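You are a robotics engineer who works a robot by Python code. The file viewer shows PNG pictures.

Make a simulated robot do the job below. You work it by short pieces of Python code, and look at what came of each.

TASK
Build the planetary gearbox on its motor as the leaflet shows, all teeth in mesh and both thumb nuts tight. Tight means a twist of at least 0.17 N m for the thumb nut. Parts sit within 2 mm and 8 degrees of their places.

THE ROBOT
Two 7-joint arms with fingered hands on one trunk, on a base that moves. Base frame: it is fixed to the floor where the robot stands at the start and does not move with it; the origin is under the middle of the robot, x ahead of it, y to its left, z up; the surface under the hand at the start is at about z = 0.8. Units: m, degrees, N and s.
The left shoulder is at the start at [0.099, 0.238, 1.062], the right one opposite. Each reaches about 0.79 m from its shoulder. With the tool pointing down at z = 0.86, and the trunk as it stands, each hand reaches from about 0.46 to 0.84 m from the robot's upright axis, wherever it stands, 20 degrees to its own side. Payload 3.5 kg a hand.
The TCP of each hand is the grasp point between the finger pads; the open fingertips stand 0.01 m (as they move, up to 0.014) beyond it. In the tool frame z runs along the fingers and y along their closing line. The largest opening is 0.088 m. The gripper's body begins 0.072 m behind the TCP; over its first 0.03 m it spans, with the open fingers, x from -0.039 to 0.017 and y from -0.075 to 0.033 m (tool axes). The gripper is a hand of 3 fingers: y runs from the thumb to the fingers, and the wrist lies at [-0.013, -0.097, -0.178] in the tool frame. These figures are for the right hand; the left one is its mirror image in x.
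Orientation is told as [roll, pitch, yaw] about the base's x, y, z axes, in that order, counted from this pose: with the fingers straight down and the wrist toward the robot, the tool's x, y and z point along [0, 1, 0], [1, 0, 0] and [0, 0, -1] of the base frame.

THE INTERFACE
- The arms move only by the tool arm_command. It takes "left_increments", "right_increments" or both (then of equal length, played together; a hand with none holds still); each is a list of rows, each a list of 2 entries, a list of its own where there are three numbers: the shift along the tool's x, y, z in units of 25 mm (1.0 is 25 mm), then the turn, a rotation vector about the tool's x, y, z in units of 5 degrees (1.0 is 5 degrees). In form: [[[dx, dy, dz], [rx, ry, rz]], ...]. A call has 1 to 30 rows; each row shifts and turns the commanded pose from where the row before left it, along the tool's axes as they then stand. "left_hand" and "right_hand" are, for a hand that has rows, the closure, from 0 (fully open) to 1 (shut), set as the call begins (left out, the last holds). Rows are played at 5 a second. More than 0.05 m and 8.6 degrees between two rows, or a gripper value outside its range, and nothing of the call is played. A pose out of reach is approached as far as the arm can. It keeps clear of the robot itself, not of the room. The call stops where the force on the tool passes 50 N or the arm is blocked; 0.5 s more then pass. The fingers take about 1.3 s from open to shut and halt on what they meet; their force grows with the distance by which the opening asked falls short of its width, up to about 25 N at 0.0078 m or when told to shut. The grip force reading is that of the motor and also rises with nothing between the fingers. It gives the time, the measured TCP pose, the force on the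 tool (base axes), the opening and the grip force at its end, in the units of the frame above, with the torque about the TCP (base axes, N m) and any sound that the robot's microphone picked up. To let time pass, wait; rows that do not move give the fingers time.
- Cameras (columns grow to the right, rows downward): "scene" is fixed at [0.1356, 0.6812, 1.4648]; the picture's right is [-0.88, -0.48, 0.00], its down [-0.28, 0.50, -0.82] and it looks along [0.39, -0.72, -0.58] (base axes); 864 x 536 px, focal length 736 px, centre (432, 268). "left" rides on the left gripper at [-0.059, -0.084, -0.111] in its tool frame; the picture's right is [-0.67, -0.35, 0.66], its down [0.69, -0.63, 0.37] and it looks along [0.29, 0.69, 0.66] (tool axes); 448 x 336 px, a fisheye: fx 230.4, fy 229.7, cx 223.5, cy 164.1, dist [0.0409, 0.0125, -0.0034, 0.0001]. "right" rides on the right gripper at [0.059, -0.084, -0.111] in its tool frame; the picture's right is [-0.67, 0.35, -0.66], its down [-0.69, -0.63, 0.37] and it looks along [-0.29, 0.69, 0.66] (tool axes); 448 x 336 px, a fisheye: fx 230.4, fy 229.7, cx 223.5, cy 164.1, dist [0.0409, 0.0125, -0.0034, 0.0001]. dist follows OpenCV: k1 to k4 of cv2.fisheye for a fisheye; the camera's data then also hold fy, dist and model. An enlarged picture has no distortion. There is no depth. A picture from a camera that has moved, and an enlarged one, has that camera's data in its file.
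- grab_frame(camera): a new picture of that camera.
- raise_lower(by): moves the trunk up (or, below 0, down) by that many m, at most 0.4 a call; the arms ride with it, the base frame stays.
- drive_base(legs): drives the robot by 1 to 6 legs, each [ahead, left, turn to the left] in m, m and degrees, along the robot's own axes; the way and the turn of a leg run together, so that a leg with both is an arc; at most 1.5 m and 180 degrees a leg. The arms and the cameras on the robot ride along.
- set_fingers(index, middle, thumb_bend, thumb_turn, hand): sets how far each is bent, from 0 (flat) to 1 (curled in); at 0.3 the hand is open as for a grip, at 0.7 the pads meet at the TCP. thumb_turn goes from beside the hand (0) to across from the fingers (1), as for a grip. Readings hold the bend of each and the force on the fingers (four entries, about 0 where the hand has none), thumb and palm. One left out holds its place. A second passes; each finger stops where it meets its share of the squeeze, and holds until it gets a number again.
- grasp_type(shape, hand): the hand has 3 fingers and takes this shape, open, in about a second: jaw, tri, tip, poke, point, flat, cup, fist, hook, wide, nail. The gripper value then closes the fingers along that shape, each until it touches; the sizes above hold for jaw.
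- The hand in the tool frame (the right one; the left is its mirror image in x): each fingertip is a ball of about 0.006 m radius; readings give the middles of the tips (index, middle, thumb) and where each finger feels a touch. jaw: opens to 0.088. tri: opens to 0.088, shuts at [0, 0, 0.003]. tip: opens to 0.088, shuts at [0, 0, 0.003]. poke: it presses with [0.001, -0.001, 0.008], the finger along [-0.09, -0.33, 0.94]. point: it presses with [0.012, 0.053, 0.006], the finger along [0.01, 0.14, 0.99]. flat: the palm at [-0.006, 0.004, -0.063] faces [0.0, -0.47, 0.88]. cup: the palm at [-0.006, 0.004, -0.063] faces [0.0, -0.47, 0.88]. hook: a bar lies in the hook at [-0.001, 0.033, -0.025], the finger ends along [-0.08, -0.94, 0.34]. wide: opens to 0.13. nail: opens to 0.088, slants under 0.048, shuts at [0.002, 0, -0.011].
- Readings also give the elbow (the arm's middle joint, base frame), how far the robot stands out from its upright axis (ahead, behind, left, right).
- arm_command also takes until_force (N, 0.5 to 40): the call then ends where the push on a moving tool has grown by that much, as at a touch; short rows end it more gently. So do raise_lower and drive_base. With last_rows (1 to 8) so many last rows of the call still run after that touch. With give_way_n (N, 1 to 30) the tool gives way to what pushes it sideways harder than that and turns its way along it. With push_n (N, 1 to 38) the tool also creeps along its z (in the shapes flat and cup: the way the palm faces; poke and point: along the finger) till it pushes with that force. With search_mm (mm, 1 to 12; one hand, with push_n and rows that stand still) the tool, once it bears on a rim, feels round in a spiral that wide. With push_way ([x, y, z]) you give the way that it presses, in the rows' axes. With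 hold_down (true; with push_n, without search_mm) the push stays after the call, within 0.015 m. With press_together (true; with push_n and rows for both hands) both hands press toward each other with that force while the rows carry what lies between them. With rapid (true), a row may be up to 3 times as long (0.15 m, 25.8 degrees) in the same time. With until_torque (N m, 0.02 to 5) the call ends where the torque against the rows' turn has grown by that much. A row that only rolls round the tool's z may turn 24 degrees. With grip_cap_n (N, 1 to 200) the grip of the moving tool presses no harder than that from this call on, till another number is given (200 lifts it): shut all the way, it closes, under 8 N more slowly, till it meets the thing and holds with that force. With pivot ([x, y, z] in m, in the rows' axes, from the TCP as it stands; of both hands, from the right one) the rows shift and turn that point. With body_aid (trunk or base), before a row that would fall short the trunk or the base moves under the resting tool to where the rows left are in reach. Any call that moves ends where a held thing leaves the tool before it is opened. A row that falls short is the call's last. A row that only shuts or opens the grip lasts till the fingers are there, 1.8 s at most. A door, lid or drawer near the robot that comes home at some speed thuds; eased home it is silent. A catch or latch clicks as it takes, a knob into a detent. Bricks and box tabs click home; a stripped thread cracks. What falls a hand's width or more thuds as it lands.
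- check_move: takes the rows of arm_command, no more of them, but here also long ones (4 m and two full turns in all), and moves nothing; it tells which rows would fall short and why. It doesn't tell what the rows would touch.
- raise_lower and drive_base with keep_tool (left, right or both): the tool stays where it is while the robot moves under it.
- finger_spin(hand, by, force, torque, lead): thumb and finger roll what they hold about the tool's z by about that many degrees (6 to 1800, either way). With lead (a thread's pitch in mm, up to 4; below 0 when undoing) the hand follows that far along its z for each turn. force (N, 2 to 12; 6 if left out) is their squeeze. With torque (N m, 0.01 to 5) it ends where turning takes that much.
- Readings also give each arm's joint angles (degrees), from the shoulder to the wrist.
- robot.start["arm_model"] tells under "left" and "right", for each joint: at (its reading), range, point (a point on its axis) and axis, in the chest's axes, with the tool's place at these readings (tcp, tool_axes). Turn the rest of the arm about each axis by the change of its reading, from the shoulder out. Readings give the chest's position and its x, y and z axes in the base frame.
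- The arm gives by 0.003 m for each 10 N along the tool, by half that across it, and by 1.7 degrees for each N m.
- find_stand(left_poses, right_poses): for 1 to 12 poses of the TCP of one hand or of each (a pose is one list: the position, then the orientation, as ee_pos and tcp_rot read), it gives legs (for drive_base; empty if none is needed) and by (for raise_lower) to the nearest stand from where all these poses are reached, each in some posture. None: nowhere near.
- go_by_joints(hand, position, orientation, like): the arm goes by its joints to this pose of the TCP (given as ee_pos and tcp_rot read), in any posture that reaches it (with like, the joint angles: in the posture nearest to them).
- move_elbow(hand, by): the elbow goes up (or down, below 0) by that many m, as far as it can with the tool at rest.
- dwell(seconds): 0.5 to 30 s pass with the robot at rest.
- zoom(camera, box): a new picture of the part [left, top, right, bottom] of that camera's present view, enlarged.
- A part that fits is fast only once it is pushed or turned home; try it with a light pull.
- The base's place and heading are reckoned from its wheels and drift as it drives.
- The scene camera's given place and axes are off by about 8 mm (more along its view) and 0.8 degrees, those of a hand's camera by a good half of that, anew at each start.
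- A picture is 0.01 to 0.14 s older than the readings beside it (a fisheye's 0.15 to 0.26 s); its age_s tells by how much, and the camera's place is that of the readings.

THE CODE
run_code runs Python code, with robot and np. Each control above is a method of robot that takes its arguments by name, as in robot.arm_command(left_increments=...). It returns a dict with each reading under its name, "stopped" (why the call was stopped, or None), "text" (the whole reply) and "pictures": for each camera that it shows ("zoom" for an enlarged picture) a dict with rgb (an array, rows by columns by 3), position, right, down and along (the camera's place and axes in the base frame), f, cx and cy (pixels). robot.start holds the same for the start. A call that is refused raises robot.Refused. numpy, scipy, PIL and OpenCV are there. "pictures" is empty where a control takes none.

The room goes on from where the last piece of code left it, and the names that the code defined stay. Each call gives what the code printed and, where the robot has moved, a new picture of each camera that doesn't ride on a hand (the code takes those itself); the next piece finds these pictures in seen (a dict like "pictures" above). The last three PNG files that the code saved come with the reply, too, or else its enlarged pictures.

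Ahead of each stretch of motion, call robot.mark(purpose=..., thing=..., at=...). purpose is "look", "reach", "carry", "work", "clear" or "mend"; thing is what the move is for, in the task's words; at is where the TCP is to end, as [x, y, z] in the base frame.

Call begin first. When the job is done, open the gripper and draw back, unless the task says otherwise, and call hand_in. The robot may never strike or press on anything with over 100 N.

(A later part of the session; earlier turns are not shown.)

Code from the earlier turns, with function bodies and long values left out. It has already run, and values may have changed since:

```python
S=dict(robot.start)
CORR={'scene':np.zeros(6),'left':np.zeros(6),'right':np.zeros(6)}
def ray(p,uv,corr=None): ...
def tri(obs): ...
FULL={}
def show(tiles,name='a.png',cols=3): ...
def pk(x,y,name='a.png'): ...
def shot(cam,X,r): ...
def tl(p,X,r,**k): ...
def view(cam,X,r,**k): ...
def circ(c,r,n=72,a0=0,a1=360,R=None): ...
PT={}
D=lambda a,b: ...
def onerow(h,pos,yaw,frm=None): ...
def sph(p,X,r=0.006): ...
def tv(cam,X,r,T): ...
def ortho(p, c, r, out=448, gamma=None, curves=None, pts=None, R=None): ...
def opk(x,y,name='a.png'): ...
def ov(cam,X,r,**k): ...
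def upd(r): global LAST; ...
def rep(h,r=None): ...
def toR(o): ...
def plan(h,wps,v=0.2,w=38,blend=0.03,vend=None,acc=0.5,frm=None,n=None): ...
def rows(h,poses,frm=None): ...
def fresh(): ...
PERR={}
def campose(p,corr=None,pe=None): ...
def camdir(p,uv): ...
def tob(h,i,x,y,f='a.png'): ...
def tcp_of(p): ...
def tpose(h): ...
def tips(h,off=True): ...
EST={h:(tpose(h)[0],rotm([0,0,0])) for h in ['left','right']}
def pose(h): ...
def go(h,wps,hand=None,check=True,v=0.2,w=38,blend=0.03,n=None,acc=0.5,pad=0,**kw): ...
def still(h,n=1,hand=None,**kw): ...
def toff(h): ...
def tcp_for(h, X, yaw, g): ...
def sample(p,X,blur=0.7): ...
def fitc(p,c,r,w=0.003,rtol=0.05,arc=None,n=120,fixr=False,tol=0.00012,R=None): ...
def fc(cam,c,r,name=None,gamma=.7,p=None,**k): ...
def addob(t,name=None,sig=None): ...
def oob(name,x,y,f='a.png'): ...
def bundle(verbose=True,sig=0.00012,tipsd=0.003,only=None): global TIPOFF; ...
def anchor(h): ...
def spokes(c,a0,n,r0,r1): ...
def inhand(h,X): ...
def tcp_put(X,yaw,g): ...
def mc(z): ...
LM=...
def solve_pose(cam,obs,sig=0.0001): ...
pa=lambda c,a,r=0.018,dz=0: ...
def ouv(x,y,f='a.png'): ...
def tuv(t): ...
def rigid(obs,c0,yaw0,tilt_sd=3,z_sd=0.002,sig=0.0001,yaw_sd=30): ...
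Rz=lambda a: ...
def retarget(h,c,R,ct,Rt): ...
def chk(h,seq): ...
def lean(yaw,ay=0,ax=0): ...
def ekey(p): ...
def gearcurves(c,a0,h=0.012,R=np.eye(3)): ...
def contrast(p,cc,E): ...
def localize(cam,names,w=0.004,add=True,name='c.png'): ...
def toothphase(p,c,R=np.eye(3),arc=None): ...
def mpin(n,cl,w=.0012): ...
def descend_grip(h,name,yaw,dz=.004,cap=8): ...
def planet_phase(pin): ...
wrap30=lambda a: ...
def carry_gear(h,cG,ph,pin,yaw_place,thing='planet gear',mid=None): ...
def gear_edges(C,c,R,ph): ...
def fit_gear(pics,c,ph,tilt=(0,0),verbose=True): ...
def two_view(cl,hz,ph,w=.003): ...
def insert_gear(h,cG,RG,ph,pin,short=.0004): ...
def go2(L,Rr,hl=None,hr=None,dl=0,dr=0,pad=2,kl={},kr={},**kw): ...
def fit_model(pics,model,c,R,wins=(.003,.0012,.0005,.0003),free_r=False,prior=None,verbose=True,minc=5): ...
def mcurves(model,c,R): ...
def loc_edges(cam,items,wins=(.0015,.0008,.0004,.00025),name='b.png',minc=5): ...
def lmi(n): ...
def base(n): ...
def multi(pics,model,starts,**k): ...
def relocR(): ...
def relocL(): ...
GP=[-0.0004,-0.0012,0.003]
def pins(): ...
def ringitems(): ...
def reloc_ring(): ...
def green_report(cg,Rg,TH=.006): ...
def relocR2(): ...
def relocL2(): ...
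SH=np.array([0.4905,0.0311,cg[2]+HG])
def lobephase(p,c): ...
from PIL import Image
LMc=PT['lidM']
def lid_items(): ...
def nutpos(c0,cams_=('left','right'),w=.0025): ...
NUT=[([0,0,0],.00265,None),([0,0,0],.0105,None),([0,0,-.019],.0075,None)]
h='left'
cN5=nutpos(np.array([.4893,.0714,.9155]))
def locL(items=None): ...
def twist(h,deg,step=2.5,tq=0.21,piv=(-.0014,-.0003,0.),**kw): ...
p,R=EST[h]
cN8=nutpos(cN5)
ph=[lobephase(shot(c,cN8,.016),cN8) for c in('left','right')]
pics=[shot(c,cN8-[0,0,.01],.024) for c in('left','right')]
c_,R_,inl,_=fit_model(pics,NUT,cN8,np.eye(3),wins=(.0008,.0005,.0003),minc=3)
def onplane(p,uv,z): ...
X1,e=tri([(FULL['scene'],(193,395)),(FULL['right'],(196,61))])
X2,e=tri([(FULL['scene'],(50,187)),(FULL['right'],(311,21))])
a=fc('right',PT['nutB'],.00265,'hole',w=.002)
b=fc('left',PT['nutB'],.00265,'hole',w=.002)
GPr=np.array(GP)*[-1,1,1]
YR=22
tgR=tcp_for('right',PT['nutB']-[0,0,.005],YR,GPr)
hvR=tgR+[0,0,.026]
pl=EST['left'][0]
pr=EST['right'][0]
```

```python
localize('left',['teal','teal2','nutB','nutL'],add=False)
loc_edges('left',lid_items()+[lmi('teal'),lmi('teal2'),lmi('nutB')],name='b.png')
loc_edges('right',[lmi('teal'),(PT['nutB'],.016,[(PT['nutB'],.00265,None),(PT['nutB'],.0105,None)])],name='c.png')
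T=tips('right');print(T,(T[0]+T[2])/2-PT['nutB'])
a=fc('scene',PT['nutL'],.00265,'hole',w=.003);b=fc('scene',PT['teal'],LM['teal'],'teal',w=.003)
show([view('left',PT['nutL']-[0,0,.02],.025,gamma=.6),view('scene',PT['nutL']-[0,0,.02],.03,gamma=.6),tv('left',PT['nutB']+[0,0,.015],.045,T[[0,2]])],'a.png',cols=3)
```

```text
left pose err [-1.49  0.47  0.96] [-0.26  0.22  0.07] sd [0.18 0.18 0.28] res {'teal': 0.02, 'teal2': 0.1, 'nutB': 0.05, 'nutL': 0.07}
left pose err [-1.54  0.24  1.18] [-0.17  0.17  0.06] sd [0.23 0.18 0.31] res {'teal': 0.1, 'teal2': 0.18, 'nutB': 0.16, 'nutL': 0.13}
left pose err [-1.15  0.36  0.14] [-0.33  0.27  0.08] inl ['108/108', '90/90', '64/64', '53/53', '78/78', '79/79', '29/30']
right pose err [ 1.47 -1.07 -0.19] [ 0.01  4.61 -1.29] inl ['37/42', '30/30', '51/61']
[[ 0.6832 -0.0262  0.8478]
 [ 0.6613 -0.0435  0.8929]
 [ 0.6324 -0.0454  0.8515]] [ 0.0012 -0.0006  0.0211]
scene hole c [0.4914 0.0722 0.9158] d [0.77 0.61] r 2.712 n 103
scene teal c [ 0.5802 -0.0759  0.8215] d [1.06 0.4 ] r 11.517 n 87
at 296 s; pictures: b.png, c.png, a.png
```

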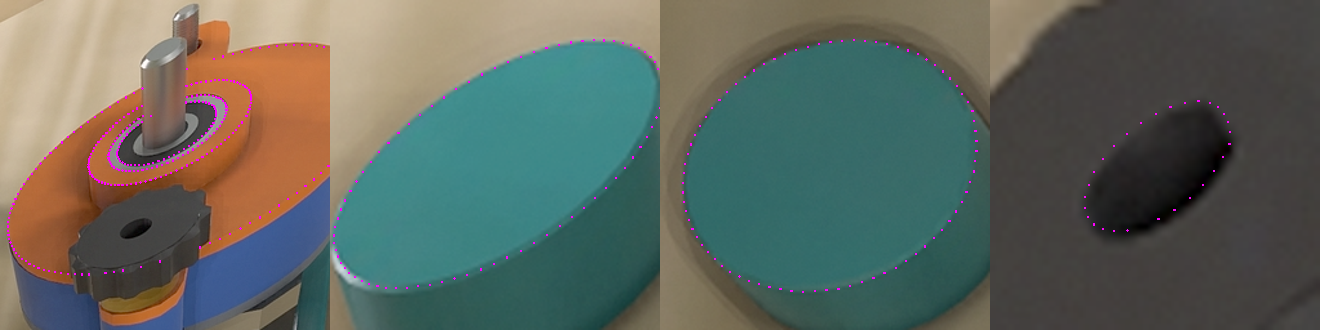

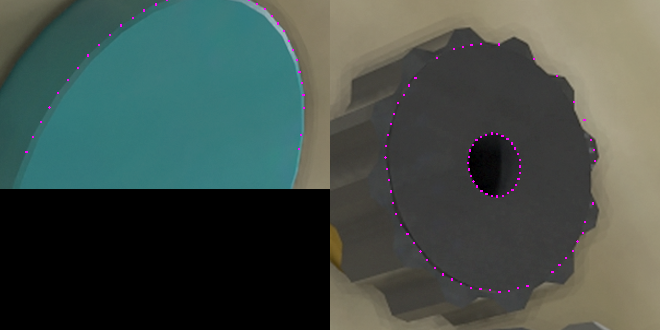

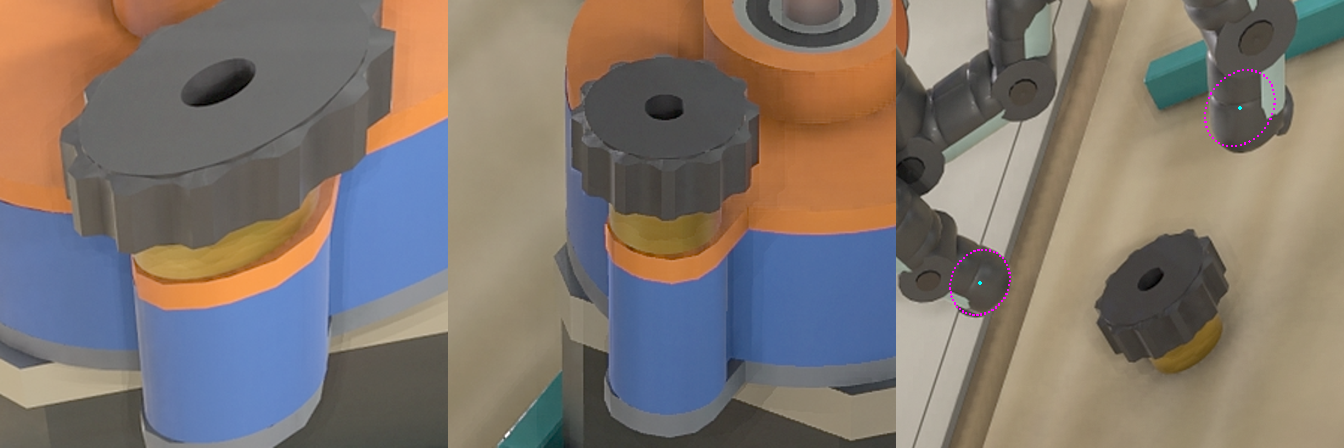

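```python
h='right';PERR.pop(ekey(FULL['right']),None)
localize('right',['nutB'],add=False)
T=tips('right');print((T[0]+T[2])/2-PT['nutB'])
anchor(h);p0=EST[h][0]
go(h,[(np.r_[tgR[:2],(p0[2]*2+tgR[2])/3],YR),(tgR,YR)],v=.04,blend=.004,hand=0.58,pad=2)
fresh()
localize('right',['nutB'],add=False)
T=tips('right');print(T,(T[0]+T[2])/2-PT['nutB'])
show([tv('right',PT['nutB'],.03,T[[0,2]]),tv('left',PT['nutB'],.035,T[[0,2]])],'a.png',cols=2)
```

```text
right pose err [-0.53 -1.05 -0.18] [-0.  0.  0.] sd [0.72 0.23 0.99] res {'nutB': 0.01}
right pose err [-0.53 -1.05 -0.18] [-0.  0.  0.] sd [0.72 0.23 0.99] res {'nutB': 0.01}
[-0.0004 -0.0006  0.021 ]
6 rows t=296.9 stop=None pos=[0.6606, -0.0352, 0.8295] rot=[-0.3, 0.2, 21.7] F=[0.4, -0.2, 0.2] M=[0.01, 0.0, -0.01] w=0.0366 grip=0.1 ff=[0.0, 0.1, 0.0, 0.0, 0.0, 0.0]
   tips=[[0.0003, 0.0239, 0.0028], [-0.0078, -0.0031, -0.0406], [-0.0005, -0.0252, 0.0033]] q=[108.7, 39.2, -101.9, 78.3, -119.2, 47.0, -136.8]
right pose err [-0.11 -1.22  0.16] [0. 0. 0.] sd [0.79 0.25 0.9 ] res {'nutB': 0.01}
right pose err [-0.11 -1.22  0.16] [0. 0. 0.] sd [0.79 0.25 0.9 ] res {'nutB': 0.01}
[[ 0.6815 -0.0267  0.8233]
 [ 0.6594 -0.0438  0.8668]
 [ 0.6362 -0.0455  0.8229]] [ 0.0022 -0.0009 -0.0055]
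at 297 s; pictures: scene, c.png, a.png
```

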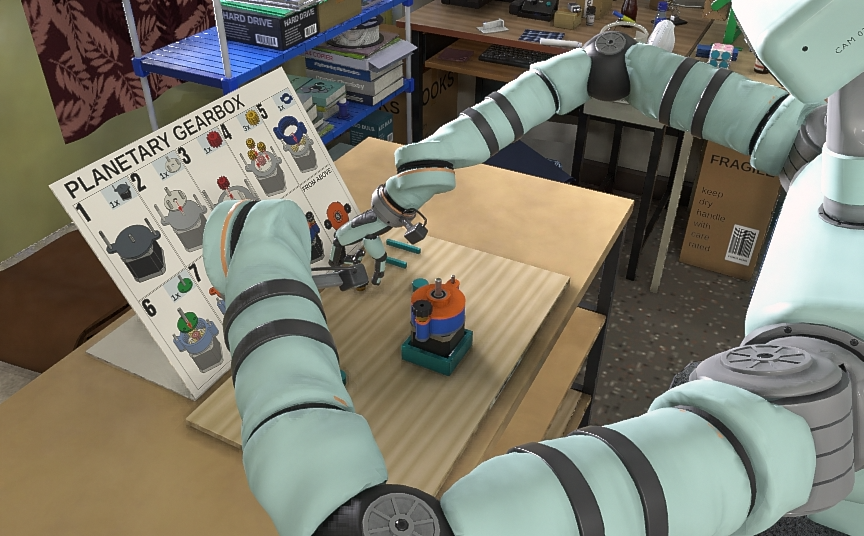

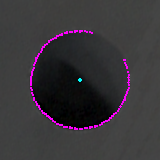

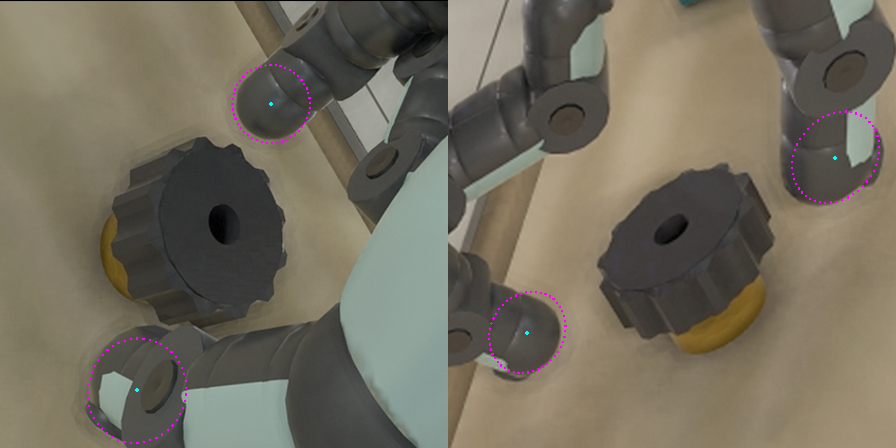

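```python
anchor(h);p,R=EST[h];d=-((T[0]+T[2])/2-PT['nutB'])*[.85,.85,0]+[0,0,.0003]
go(h,[(p+d,R)],v=.02,hand=1.0,grip_cap_n=8,pad=6)
fresh()
localize('right',['nutB'],add=False)
T=tips('right');print(T,(T[0]+T[2])/2-PT['nutB'])
b=fc('left',PT['nutB'],.00265,'hole',w=.002)
print(S['right_touch'])
show([tv('right',PT['nutB'],.03,T[[0,2]]),tv('left',PT['nutB'],.035,T[[0,2]])],'a.png',cols=2)
```

```text
7 rows t=298.5 stop=None pos=[0.6578, -0.0335, 0.8302] rot=[-0.3, 0.2, 21.7] F=[0.0, 0.0, 1.0] M=[0.0, 0.01, 0.01] w=0.0214 grip=8.4 ff=[7.7, 0.0, 0.0, 0.0, 7.5, 0.1]
   tips=[[0.0, 0.0159, 0.0029], [-0.0069, -0.0032, -0.0453], [-0.0006, -0.0166, 0.0021]] q=[108.8, 39.3, -102.0, 78.9, -119.7, 47.2, -136.1]
right pose err [-1.98 -1.78 -0.99] [-0.  0.  0.] sd [1.11 0.33 1.24] res {'nutB': 0.01}
right pose err [-1.98 -1.78 -0.99] [-0.  0.  0.] sd [1.11 0.33 1.24] res {'nutB': 0.01}
[[ 0.6707 -0.029   0.8242]
 [ 0.6555 -0.042   0.8725]
 [ 0.6407 -0.0415  0.8251]] [-0.0009 -0.0001 -0.004 ]
left hole c [ 0.6569 -0.034   0.8286] d [0.34 1.16] r 2.606 n 108
[[0.0011, 0.0116, 0.0029], None, [0.0004, -0.0132, 0.0027]]
at 299 s; pictures: scene, c.png, a.png
```

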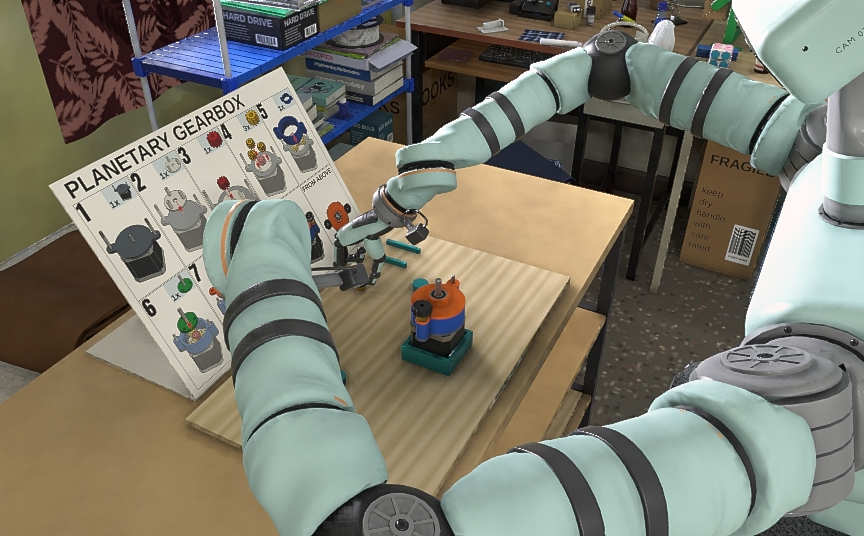

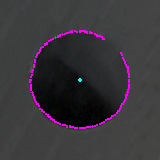

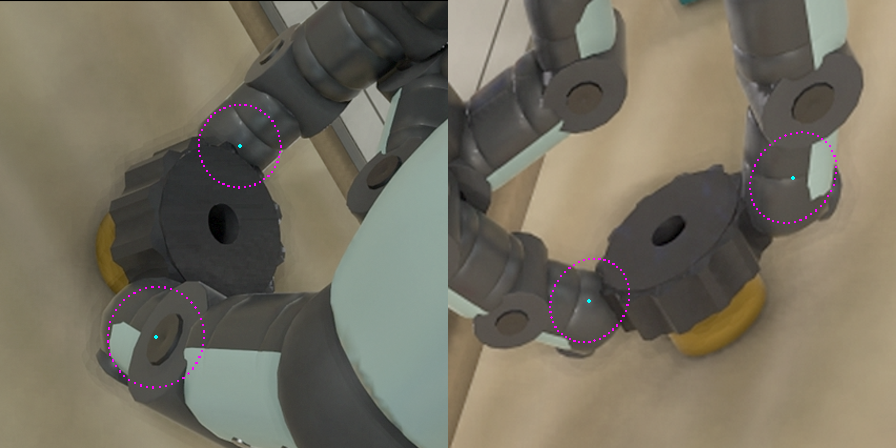

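```python
loc_edges('left',lid_items()+[lmi('teal2'),lmi('nutL')],name='b.png')
a=fc('left',PT['studR'],.00145,'stud',w=.002,fixr=True,rtol=0)
b=fc('scene',PT['studR'],.00145,'stud',w=.002,fixr=True,rtol=0)
c=fc('scene',PT['nutL'],.00265,'hole',w=.002)
d=fc('scene',SH,.003,'shaft',w=.002);e=fc('left',SH,.003,'shaft',w=.002)
show([a,b,c,d,e],'a.png',cols=3)
print(2*PT['lidM']-PT['nutL'],PT['lidM'],PT['studR'])
```

```text
left pose err [-2.73 -0.94  1.26] [0.05 0.01 0.43] inl ['101/101', '85/85', '64/64', '52/52', '79/79', '30/30']
left stud c [ 0.4926 -0.0101  0.9075] d [0.31 0.08] r 1.45 n 93
scene stud c [ 0.4921 -0.0081  0.9075] d [-0.17  2.06] r 1.45 n 45
scene hole c [0.4914 0.0722 0.9158] d [0.78 0.63] r 2.709 n 105
scene shaft c [0.4928 0.0298 0.9269] d [ 2.27 -1.34] r 2.935 n 93
left shaft c [0.4916 0.0292 0.9269] d [ 1.06 -1.87] r 2.938 n 103
[ 0.4915 -0.0096  0.877 ] [0.491  0.031  0.8964] [ 0.4923 -0.0102  0.9075]
at 299 s; pictures: b.png, a.png
```

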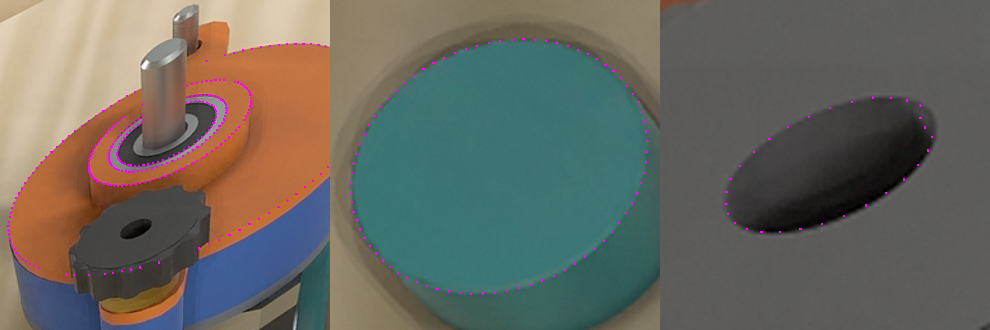

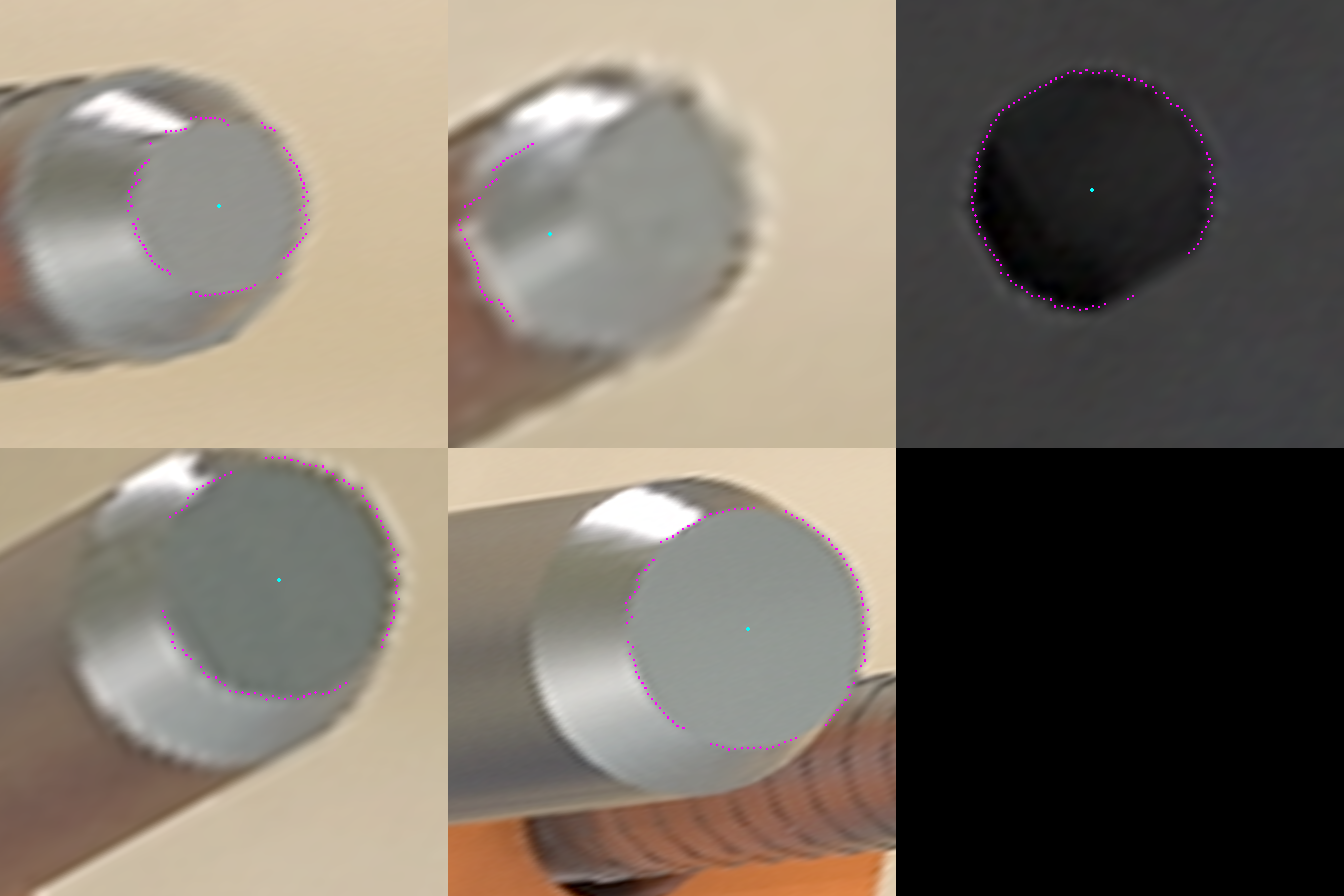

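```python
PT['studR']=np.array([.4925,-.0102,.9075])
anchor(h);gN=inhand(h,PT['nutB']);print(gN)
p0=EST[h][0];hov=PT['studR']+[0,0,.019+.005]
pt=hov-toR(YR)@gN
robot.mark(purpose='carry',thing='thumb nut',at=[float(x) for x in pt])
go(h,[(p0+[0,0,.06],YR),(pt+[0.045,-0.012,.026],YR),(pt+[0,0,.012],YR),(pt,YR)],v=.16,blend=.03,pad=2)
fresh()
Image.fromarray(FULL['right']['rgb']).resize((896,672)).save('r.png')
show([view('left',hov-[0,0,.015],.04,gamma=.7),view('right',hov-[0,0,.015],.04,gamma=.7),view('scene',hov-[0,0,.015],.05,gamma=.7)],'a.png',cols=3)
```

```text
[0.0009 0.0003 0.0011]
12 rows t=301.0 stop=None pos=[0.4938, -0.0089, 0.9321] rot=[-0.4, 0.3, 21.5] F=[0.2, 0.0, -0.4] M=[-0.01, 0.03, -0.01] w=0.0211 grip=7.3 ff=[7.5, 0.0, 0.0, 0.0, 7.5, 0.0]
   tips=[[0.0, 0.0159, 0.0029], [-0.0073, -0.0013, -0.0489], [-0.0006, -0.0166, 0.0021]] q=[128.7, 50.4, -101.5, 119.3, -128.6, 65.9, -112.4]
at 301 s; pictures: scene, r.png, a.png
```

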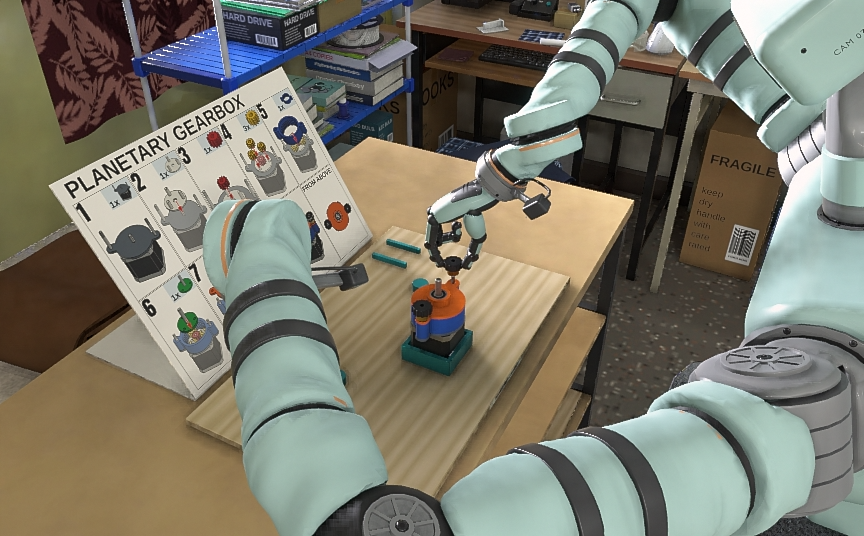

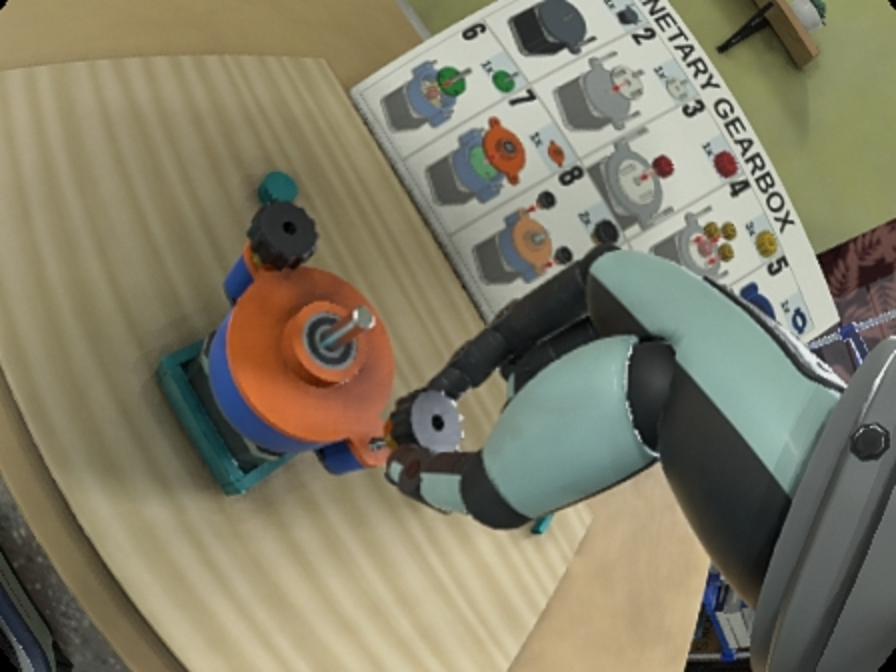

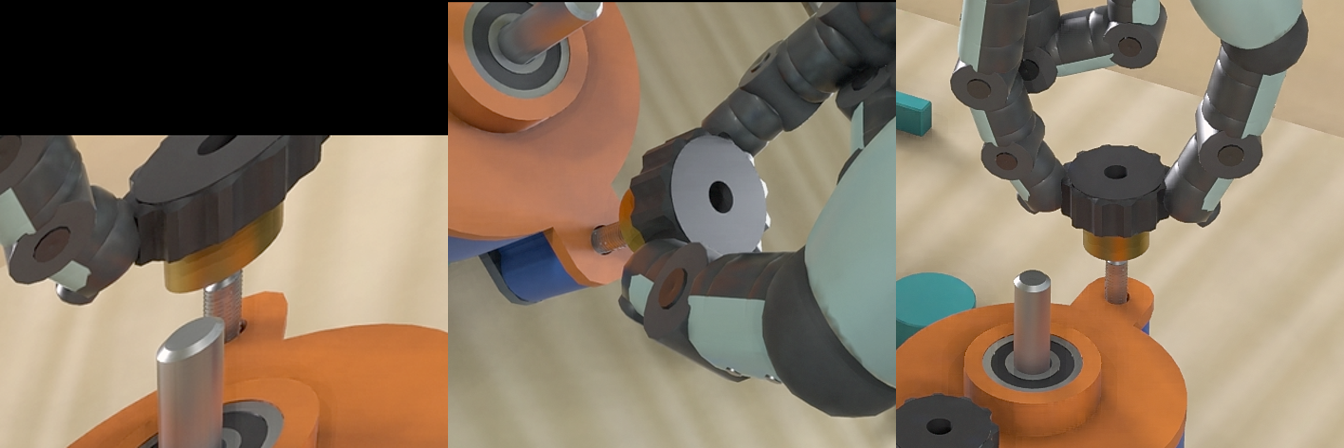

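```python
PERR.pop(ekey(FULL['right']),None)
localize('right',['nutL'],add=False)
loc_edges('right',lid_items()+[lmi('nutL')],name='b.png')
loc_edges('left',lid_items()+[lmi('teal2'),lmi('nutL')],name='b.png')
a=fc('scene',PT['nutL'],.00265,'hole',w=.002);b=fc('scene',LMc+[0,0,.00918],.01082,'brg',w=.002);c=fc('scene',PT['teal'],LM['teal'],'teal',w=.002)
anchor(h);p,R=EST[h];c0=p+R@gN;print('from right pose',c0,c0-hov)
d=fc('right',c0,.00265,'hole',w=.002);e=fc('scene',c0,.00265,'hole',w=.003)
print(tri([tuv(d),tuv(e)]))
s1=fc('right',SH+[0,0,.0006],.003,'shaft',w=.002);s2=fc('left',SH+[0,0,.0006],.003,'shaft',w=.002);print(tri([tuv(s1),tuv(s2)]))
show([a,b,c,d,e,s1,s2],'a.png',cols=4)
```

```text
right pose err [ 0.07 -0.49 -0.16] [-0. -0. -0.] sd [0.71 0.41 0.92] res {'nutL': 0.0}
right pose err [ 0.06 -0.49 -0.16] [-0. -0. -0.] sd [0.71 0.41 0.92] res {'nutL': 0.0}
right pose err [-0.31 -0.97  0.88] [0.   0.27 0.25] inl ['110/110', '96/96', '64/64', '52/52', '30/30']
left pose err [-2.73 -0.91  1.23] [0.08 0.   0.47] inl ['105/105', '86/86', '67/67', '54/54', '79/79', '30/30']
scene hole c [0.4914 0.0722 0.9158] d [0.77 0.63] r 2.706 n 106
scene brg c [0.4916 0.0314 0.9056] d [0.54 0.44] r 10.795 n 93
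scene teal c [ 0.5802 -0.0759  0.8215] d [1.06 0.4 ] r 11.52 n 86
from right pose [ 0.4923 -0.0094  0.9315] [-0.0002  0.0008  0.    ]
right hole c [ 0.4927 -0.0095  0.9315] d [ 0.38 -0.07] r 2.692 n 120
scene hole c [ 0.4929 -0.0084  0.9315] d [0.57 0.99] r 2.673 n 106
(array([ 0.4936, -0.0097,  0.9305]), [1.745544844997888e-05, 1.7455448449946016e-05])
right shaft c [0.4921 0.0311 0.9275] d [1.61 0.03] r 2.981 n 73
left shaft c [0.4914 0.0301 0.9275] d [ 0.95 -1.01] r 2.913 n 104
(array([0.4914, 0.0311, 0.9282]), [7.908750188655449e-05, 7.908750188644006e-05])
at 301 s; pictures: c.png, b.png, a.png
```

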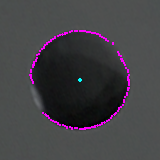

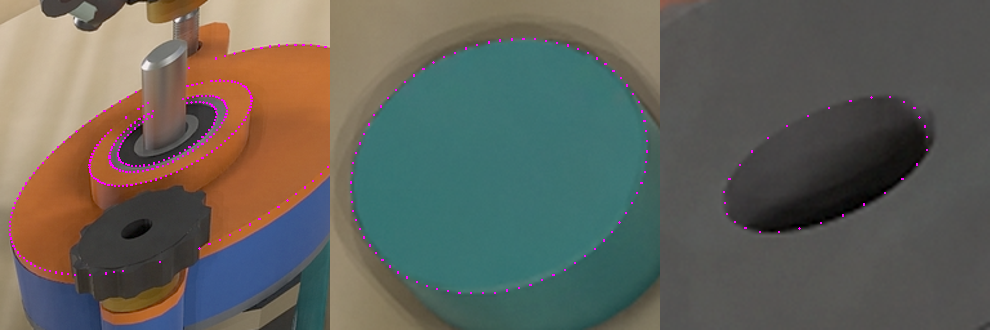

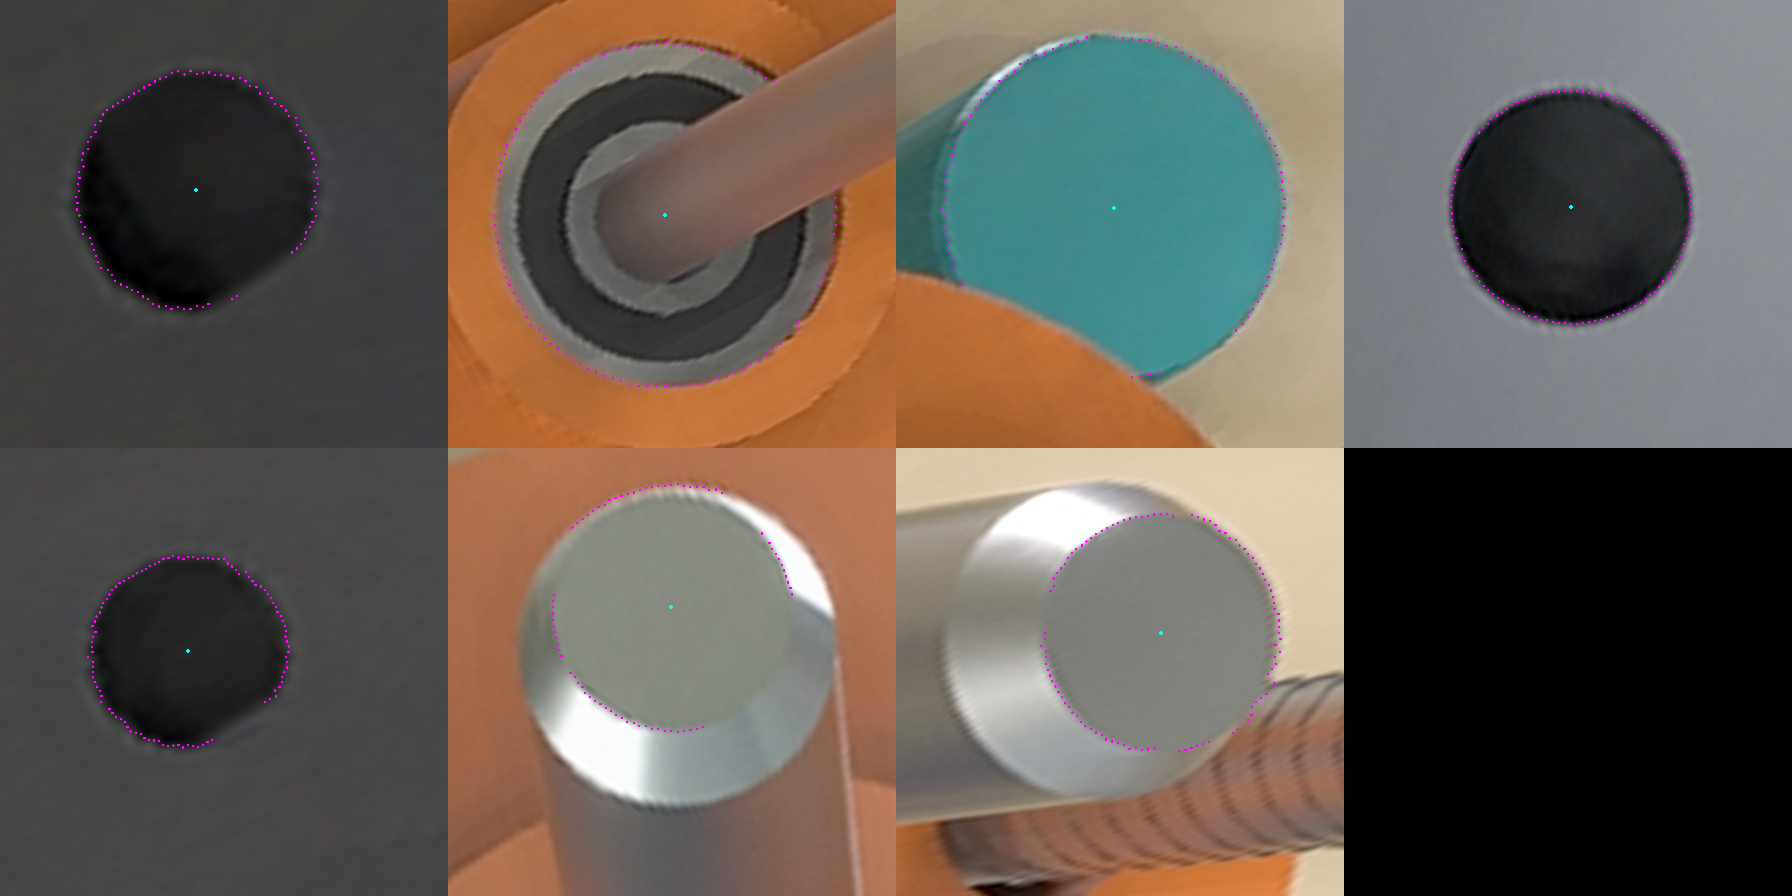

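```python
CORR_S0=np.array(CORR['scene']).copy()
Rs=FULL['scene'].get('_R');
if Rs is None: campose(FULL['scene']);Rs=FULL['scene']['_R']
CORR['scene']=CORR_S0.copy();CORR['scene'][:3]+=Rs.T@np.array([-.0007,-.0005,0])
pics=[shot(c,c0-[0,0,.01],.024) for c in('right','scene','left')]
c_,R_,inl,_=fit_model(pics,NUT,np.array([.4928,-.0095,.9312]),np.eye(3),wins=(.0012,.0008,.0005,.0003),minc=3)
bot=c_+R_@[0,0,-.019];print('top',c_,'bottom',bot,'stud',PT['studR'])
show([tl(p_,c0-[0,0,.016],.022,gamma=.6,curves=[i_,circ(PT['studR']-[0,0,.0113],.0025,30),circ(PT['studR']-[0,0,.001],.0025,30)],out=560) for p_,i_ in zip(pics,inl)],'a.png',cols=3)
```

```text
fit c [ 0.4931 -0.0095  0.9311] tilt [-0.96  0.93] yaw -0.01 inl [(0, 0, 31), (0, 1, 55), (0, 2, 31), (1, 0, 29), (1, 1, 52), (1, 2, 34), (2, 1, 4), (2, 2, 44)] 
top [ 0.4931 -0.0095  0.9311] bottom [ 0.4928 -0.0098  0.9121] stud [ 0.4925 -0.0102  0.9075]
at 301 s; pictures: a.png
```

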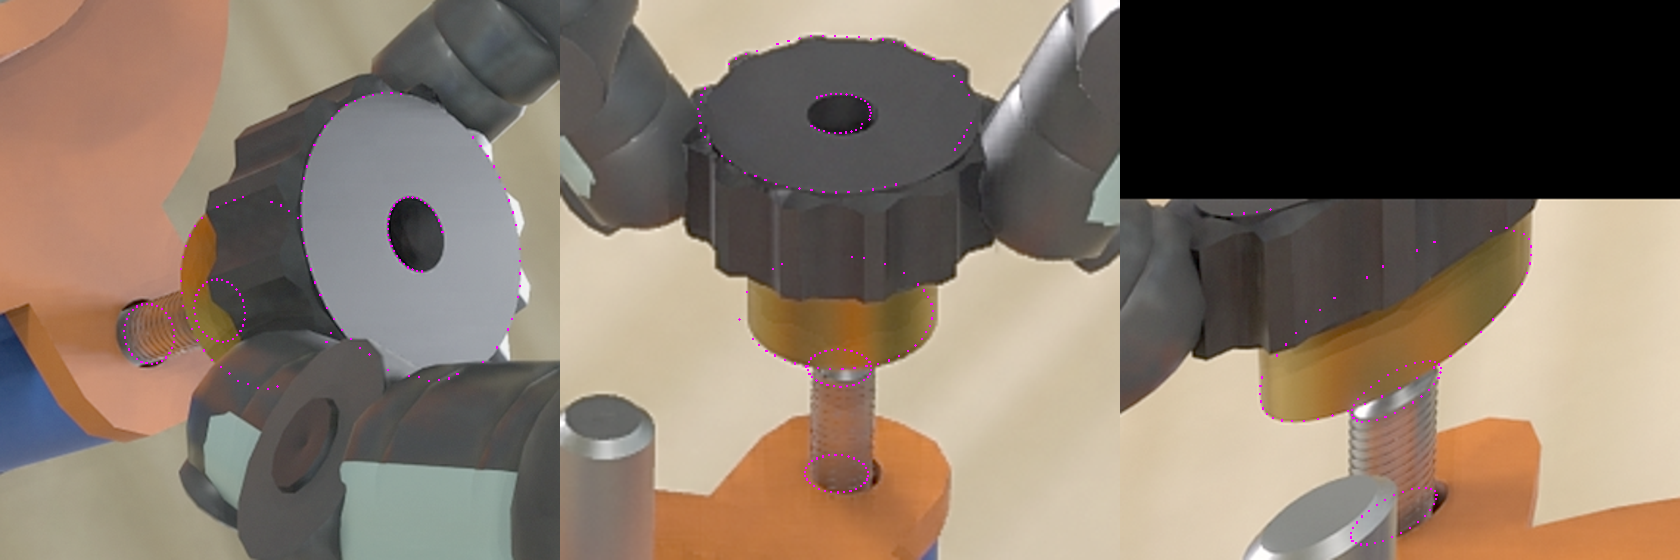

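```python
anchor(h);p,R=EST[h];d=np.array([-.0005,-.0005,0])
pe=p+d+[0,0,-.0135]
robot.mark(purpose='carry',thing='thumb nut',at=[float(x) for x in p+d+[0,0,-.012]])
r=go(h,[(p+d+[0,0,-.002],R),(pe,R)],v=.007,blend=.001,until_force=2.5)
fresh()
def locR():
    PERR.pop(ekey(FULL['right']),None)
    localize('right',['nutL'],add=False)
    loc_edges('right',lid_items()+[lmi('nutL')],name='b.png')
locR()
p2,R2=tpose(h);c1=c_+(p2-p);print('hand-predicted',c1)
cB=nutpos(c1,('right','scene'))
cv_=[circ(cB,.0105,60),circ(cB-[0,0,.019],.0075,60)]
show([view(c,cB-[0,0,.012],.024,gamma=.6,curves=cv_,out=560) for c in('right','scene','left')],'a.png',cols=3)
```

```text
10 rows t=303.8 stop=stopped in row 10 (right hand): the force on the tool changed by as much as was asked; the commanded pose now lies on the row's line, as far along as the tool got pos=[0.492, -0.0079, 0.919] rot=[-0.4, 0.1, 21.6] F=[-0.4, -1.3, 2.2] M=[0.01, 0.03, -0.04] w=0.0213 grip=8.1 ff=[7.2, 0.0, 0.0, 0.0, 7.9, 0.0]
   tips=[[0.0003, 0.0146, 0.0035], [-0.0073, -0.0013, -0.0489], [-0.0006, -0.0166, 0.0021]] q=[127.3, 49.7, -102.1, 119.4, -131.0, 65.6, -110.7]
EST from reading
right pose err [ 0.01 -2.29 -0.74] [-0.01 -0.    0.  ] sd [0.83 0.48 0.97] res {'nutL': 0.01}
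right pose err [ 0.01 -2.29 -0.74] [-0.01 -0.    0.  ] sd [0.83 0.48 0.97] res {'nutL': 0.01}
right pose err [ 0.07 -2.2  -1.16] [ 0.16  0.41 -0.03] inl ['113/113', '90/90', '64/64', '53/53', '30/30']
hand-predicted [ 0.4929 -0.0094  0.9182]
right hole c [ 0.493  -0.0101  0.9182] d [ 0.05 -0.7 ] r 2.76 n 120
scene hole c [ 0.4929 -0.0111  0.9182] d [-0.04 -1.76] r 2.71 n 93
nut top [ 0.4922 -0.0098  0.9192] [0.0001 0.0001]
at 304 s; pictures: scene, c.png, b.png, a.png
```

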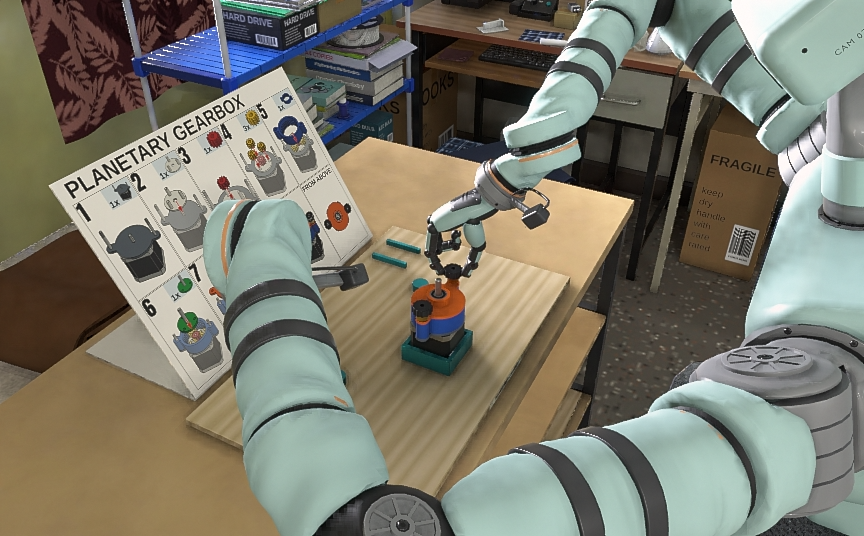

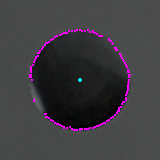

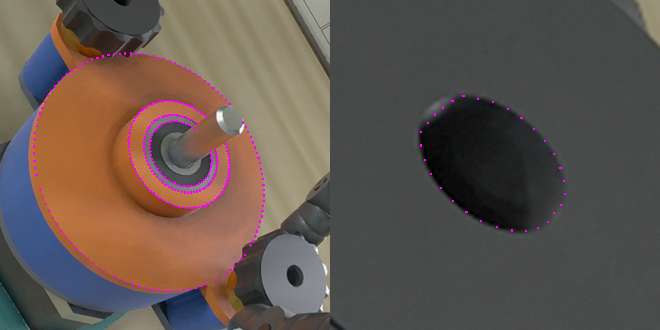

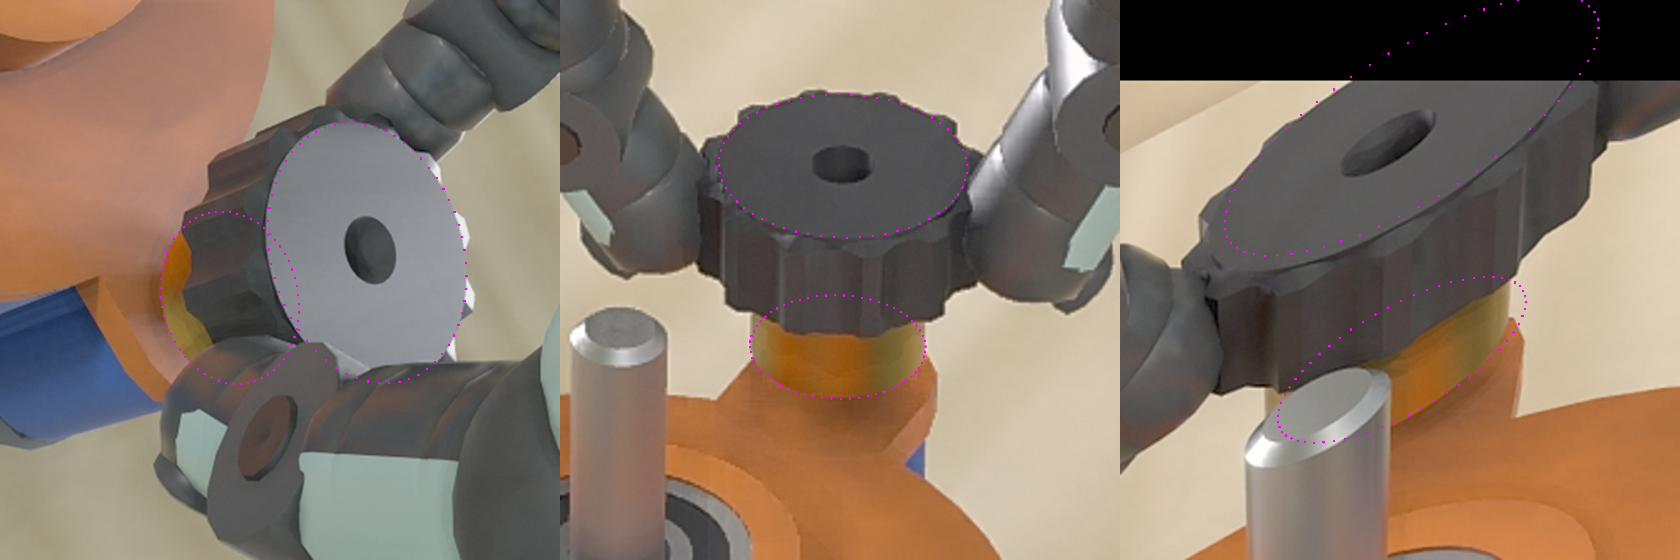

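```python
robot.mark(purpose='work',thing='thumb nut',at=[float(x) for x in np.array(S['right_ee_pos'])-[0,0,.0034]])
r=upd(robot.finger_spin(hand='right',by=990,lead=1.1,force=6))
print(r['text'])
fresh();locR()
cB2=nutpos(cB-[0,0,.003],('right','scene'))
print([lobephase(shot(c,cB2,.016),cB2) for c in('right','scene')])
cv_=[circ(cB2,.0105,60),circ(cB2-[0,0,.019],.0075,60)]
show([view(c,cB2-[0,0,.008],.03,gamma=.6,curves=cv_,out=560) for c in('right','scene','left')],'a.png',cols=3)
```

```text
time_s: 353.4
left_ee_pos: [0.5721, 0.2493, 0.9601]
left_tcp_rot: [-0.1, -0.2, -35.2]
left_ft_force: [0.1, -0.9, -0.4]
left_moment: [0.03, 0.01, -0.01]
left_width: 0.0398
left_finger_force: 0.0
left_shape: jaw
left_bend: [0.52, 0.52, 0.52, 1.0]
left_finger forces: [0.0, 0.0, 0.0, 0.0, 0.0, 0.0]
left_fingertips: [[-0.0051, 0.025, 0.0028], [0.0087, 0.0269, 0.0034], [-0.0001, -0.0262, 0.0021]]
left_joint angles: [84.8, 83.3, -57.6, 105.1, 112.4, -68.6, 27.9]
left_elbow: [0.2697, 0.4851, 1.1111]
right_ee_pos: [0.4938, -0.008, 0.9158]
right_tcp_rot: [-0.4, 0.2, 21.6]
right_ft_force: [-0.7, -0.2, 0.7]
right_moment: [0.0, 0.0, -0.01]
right_width: 0.0278
right_finger_force: 0.1
right_shape: tip
right_bend: [0.58, 0.96, 0.59, 1.0]
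right_finger forces: [0.1, 0.0, 0.1, 0.0, 0.1, 0.0]
right_fingertips: [[0.0055, 0.0193, 0.0044], [-0.0071, -0.0023, -0.0426], [-0.0055, -0.0198, 0.0027]]
right_joint angles: [127.0, 49.6, -102.3, 119.6, -131.5, 65.6, -110.3]
right_elbow: [0.3656, -0.3163, 1.2129]
trunk travel left (down, up): [-0.148, 0.307]
robot x, y, heading: [0.001, 0.0, -0.1]
stands out: [0.626, 0.234, 0.556, 0.381]
chest position: [0.0494, 0.0012, 1.0632]
chest axes: [[0.9684, -0.0002, -0.2495], [0.0, 1.0, -0.001], [0.2495, 0.0009, 0.9684]]
fingers rolled: 991.0
strokes: 25
right pose err [ 0.43 -1.29 -0.16] [-0.   -0.   -0.01] sd [0.79 0.46 0.89] res {'nutL': 0.01}
right pose err [ 0.43 -1.29 -0.16] [-0.   -0.   -0.01] sd [0.79 0.46 0.89] res {'nutL': 0.01}
right pose err [-0.48 -1.89  0.94] [0.03 0.28 0.05] inl ['111/111', '87/87', '64/64', '53/53', '30/30']
right hole c [ 0.4919 -0.0099  0.9162] d [-0.24 -0.02] r 2.74 n 120
scene hole c [ 0.4919 -0.0098  0.9162] d [-0.23  0.03] r 2.704 n 86
nut top [ 0.492  -0.0099  0.9161] [0. 0.]
[(3.5475242495943866, 4.594107253943353), (18.195092731474524, 11.422691683651959)]
at 353 s; pictures: scene, c.png, b.png, a.png
```

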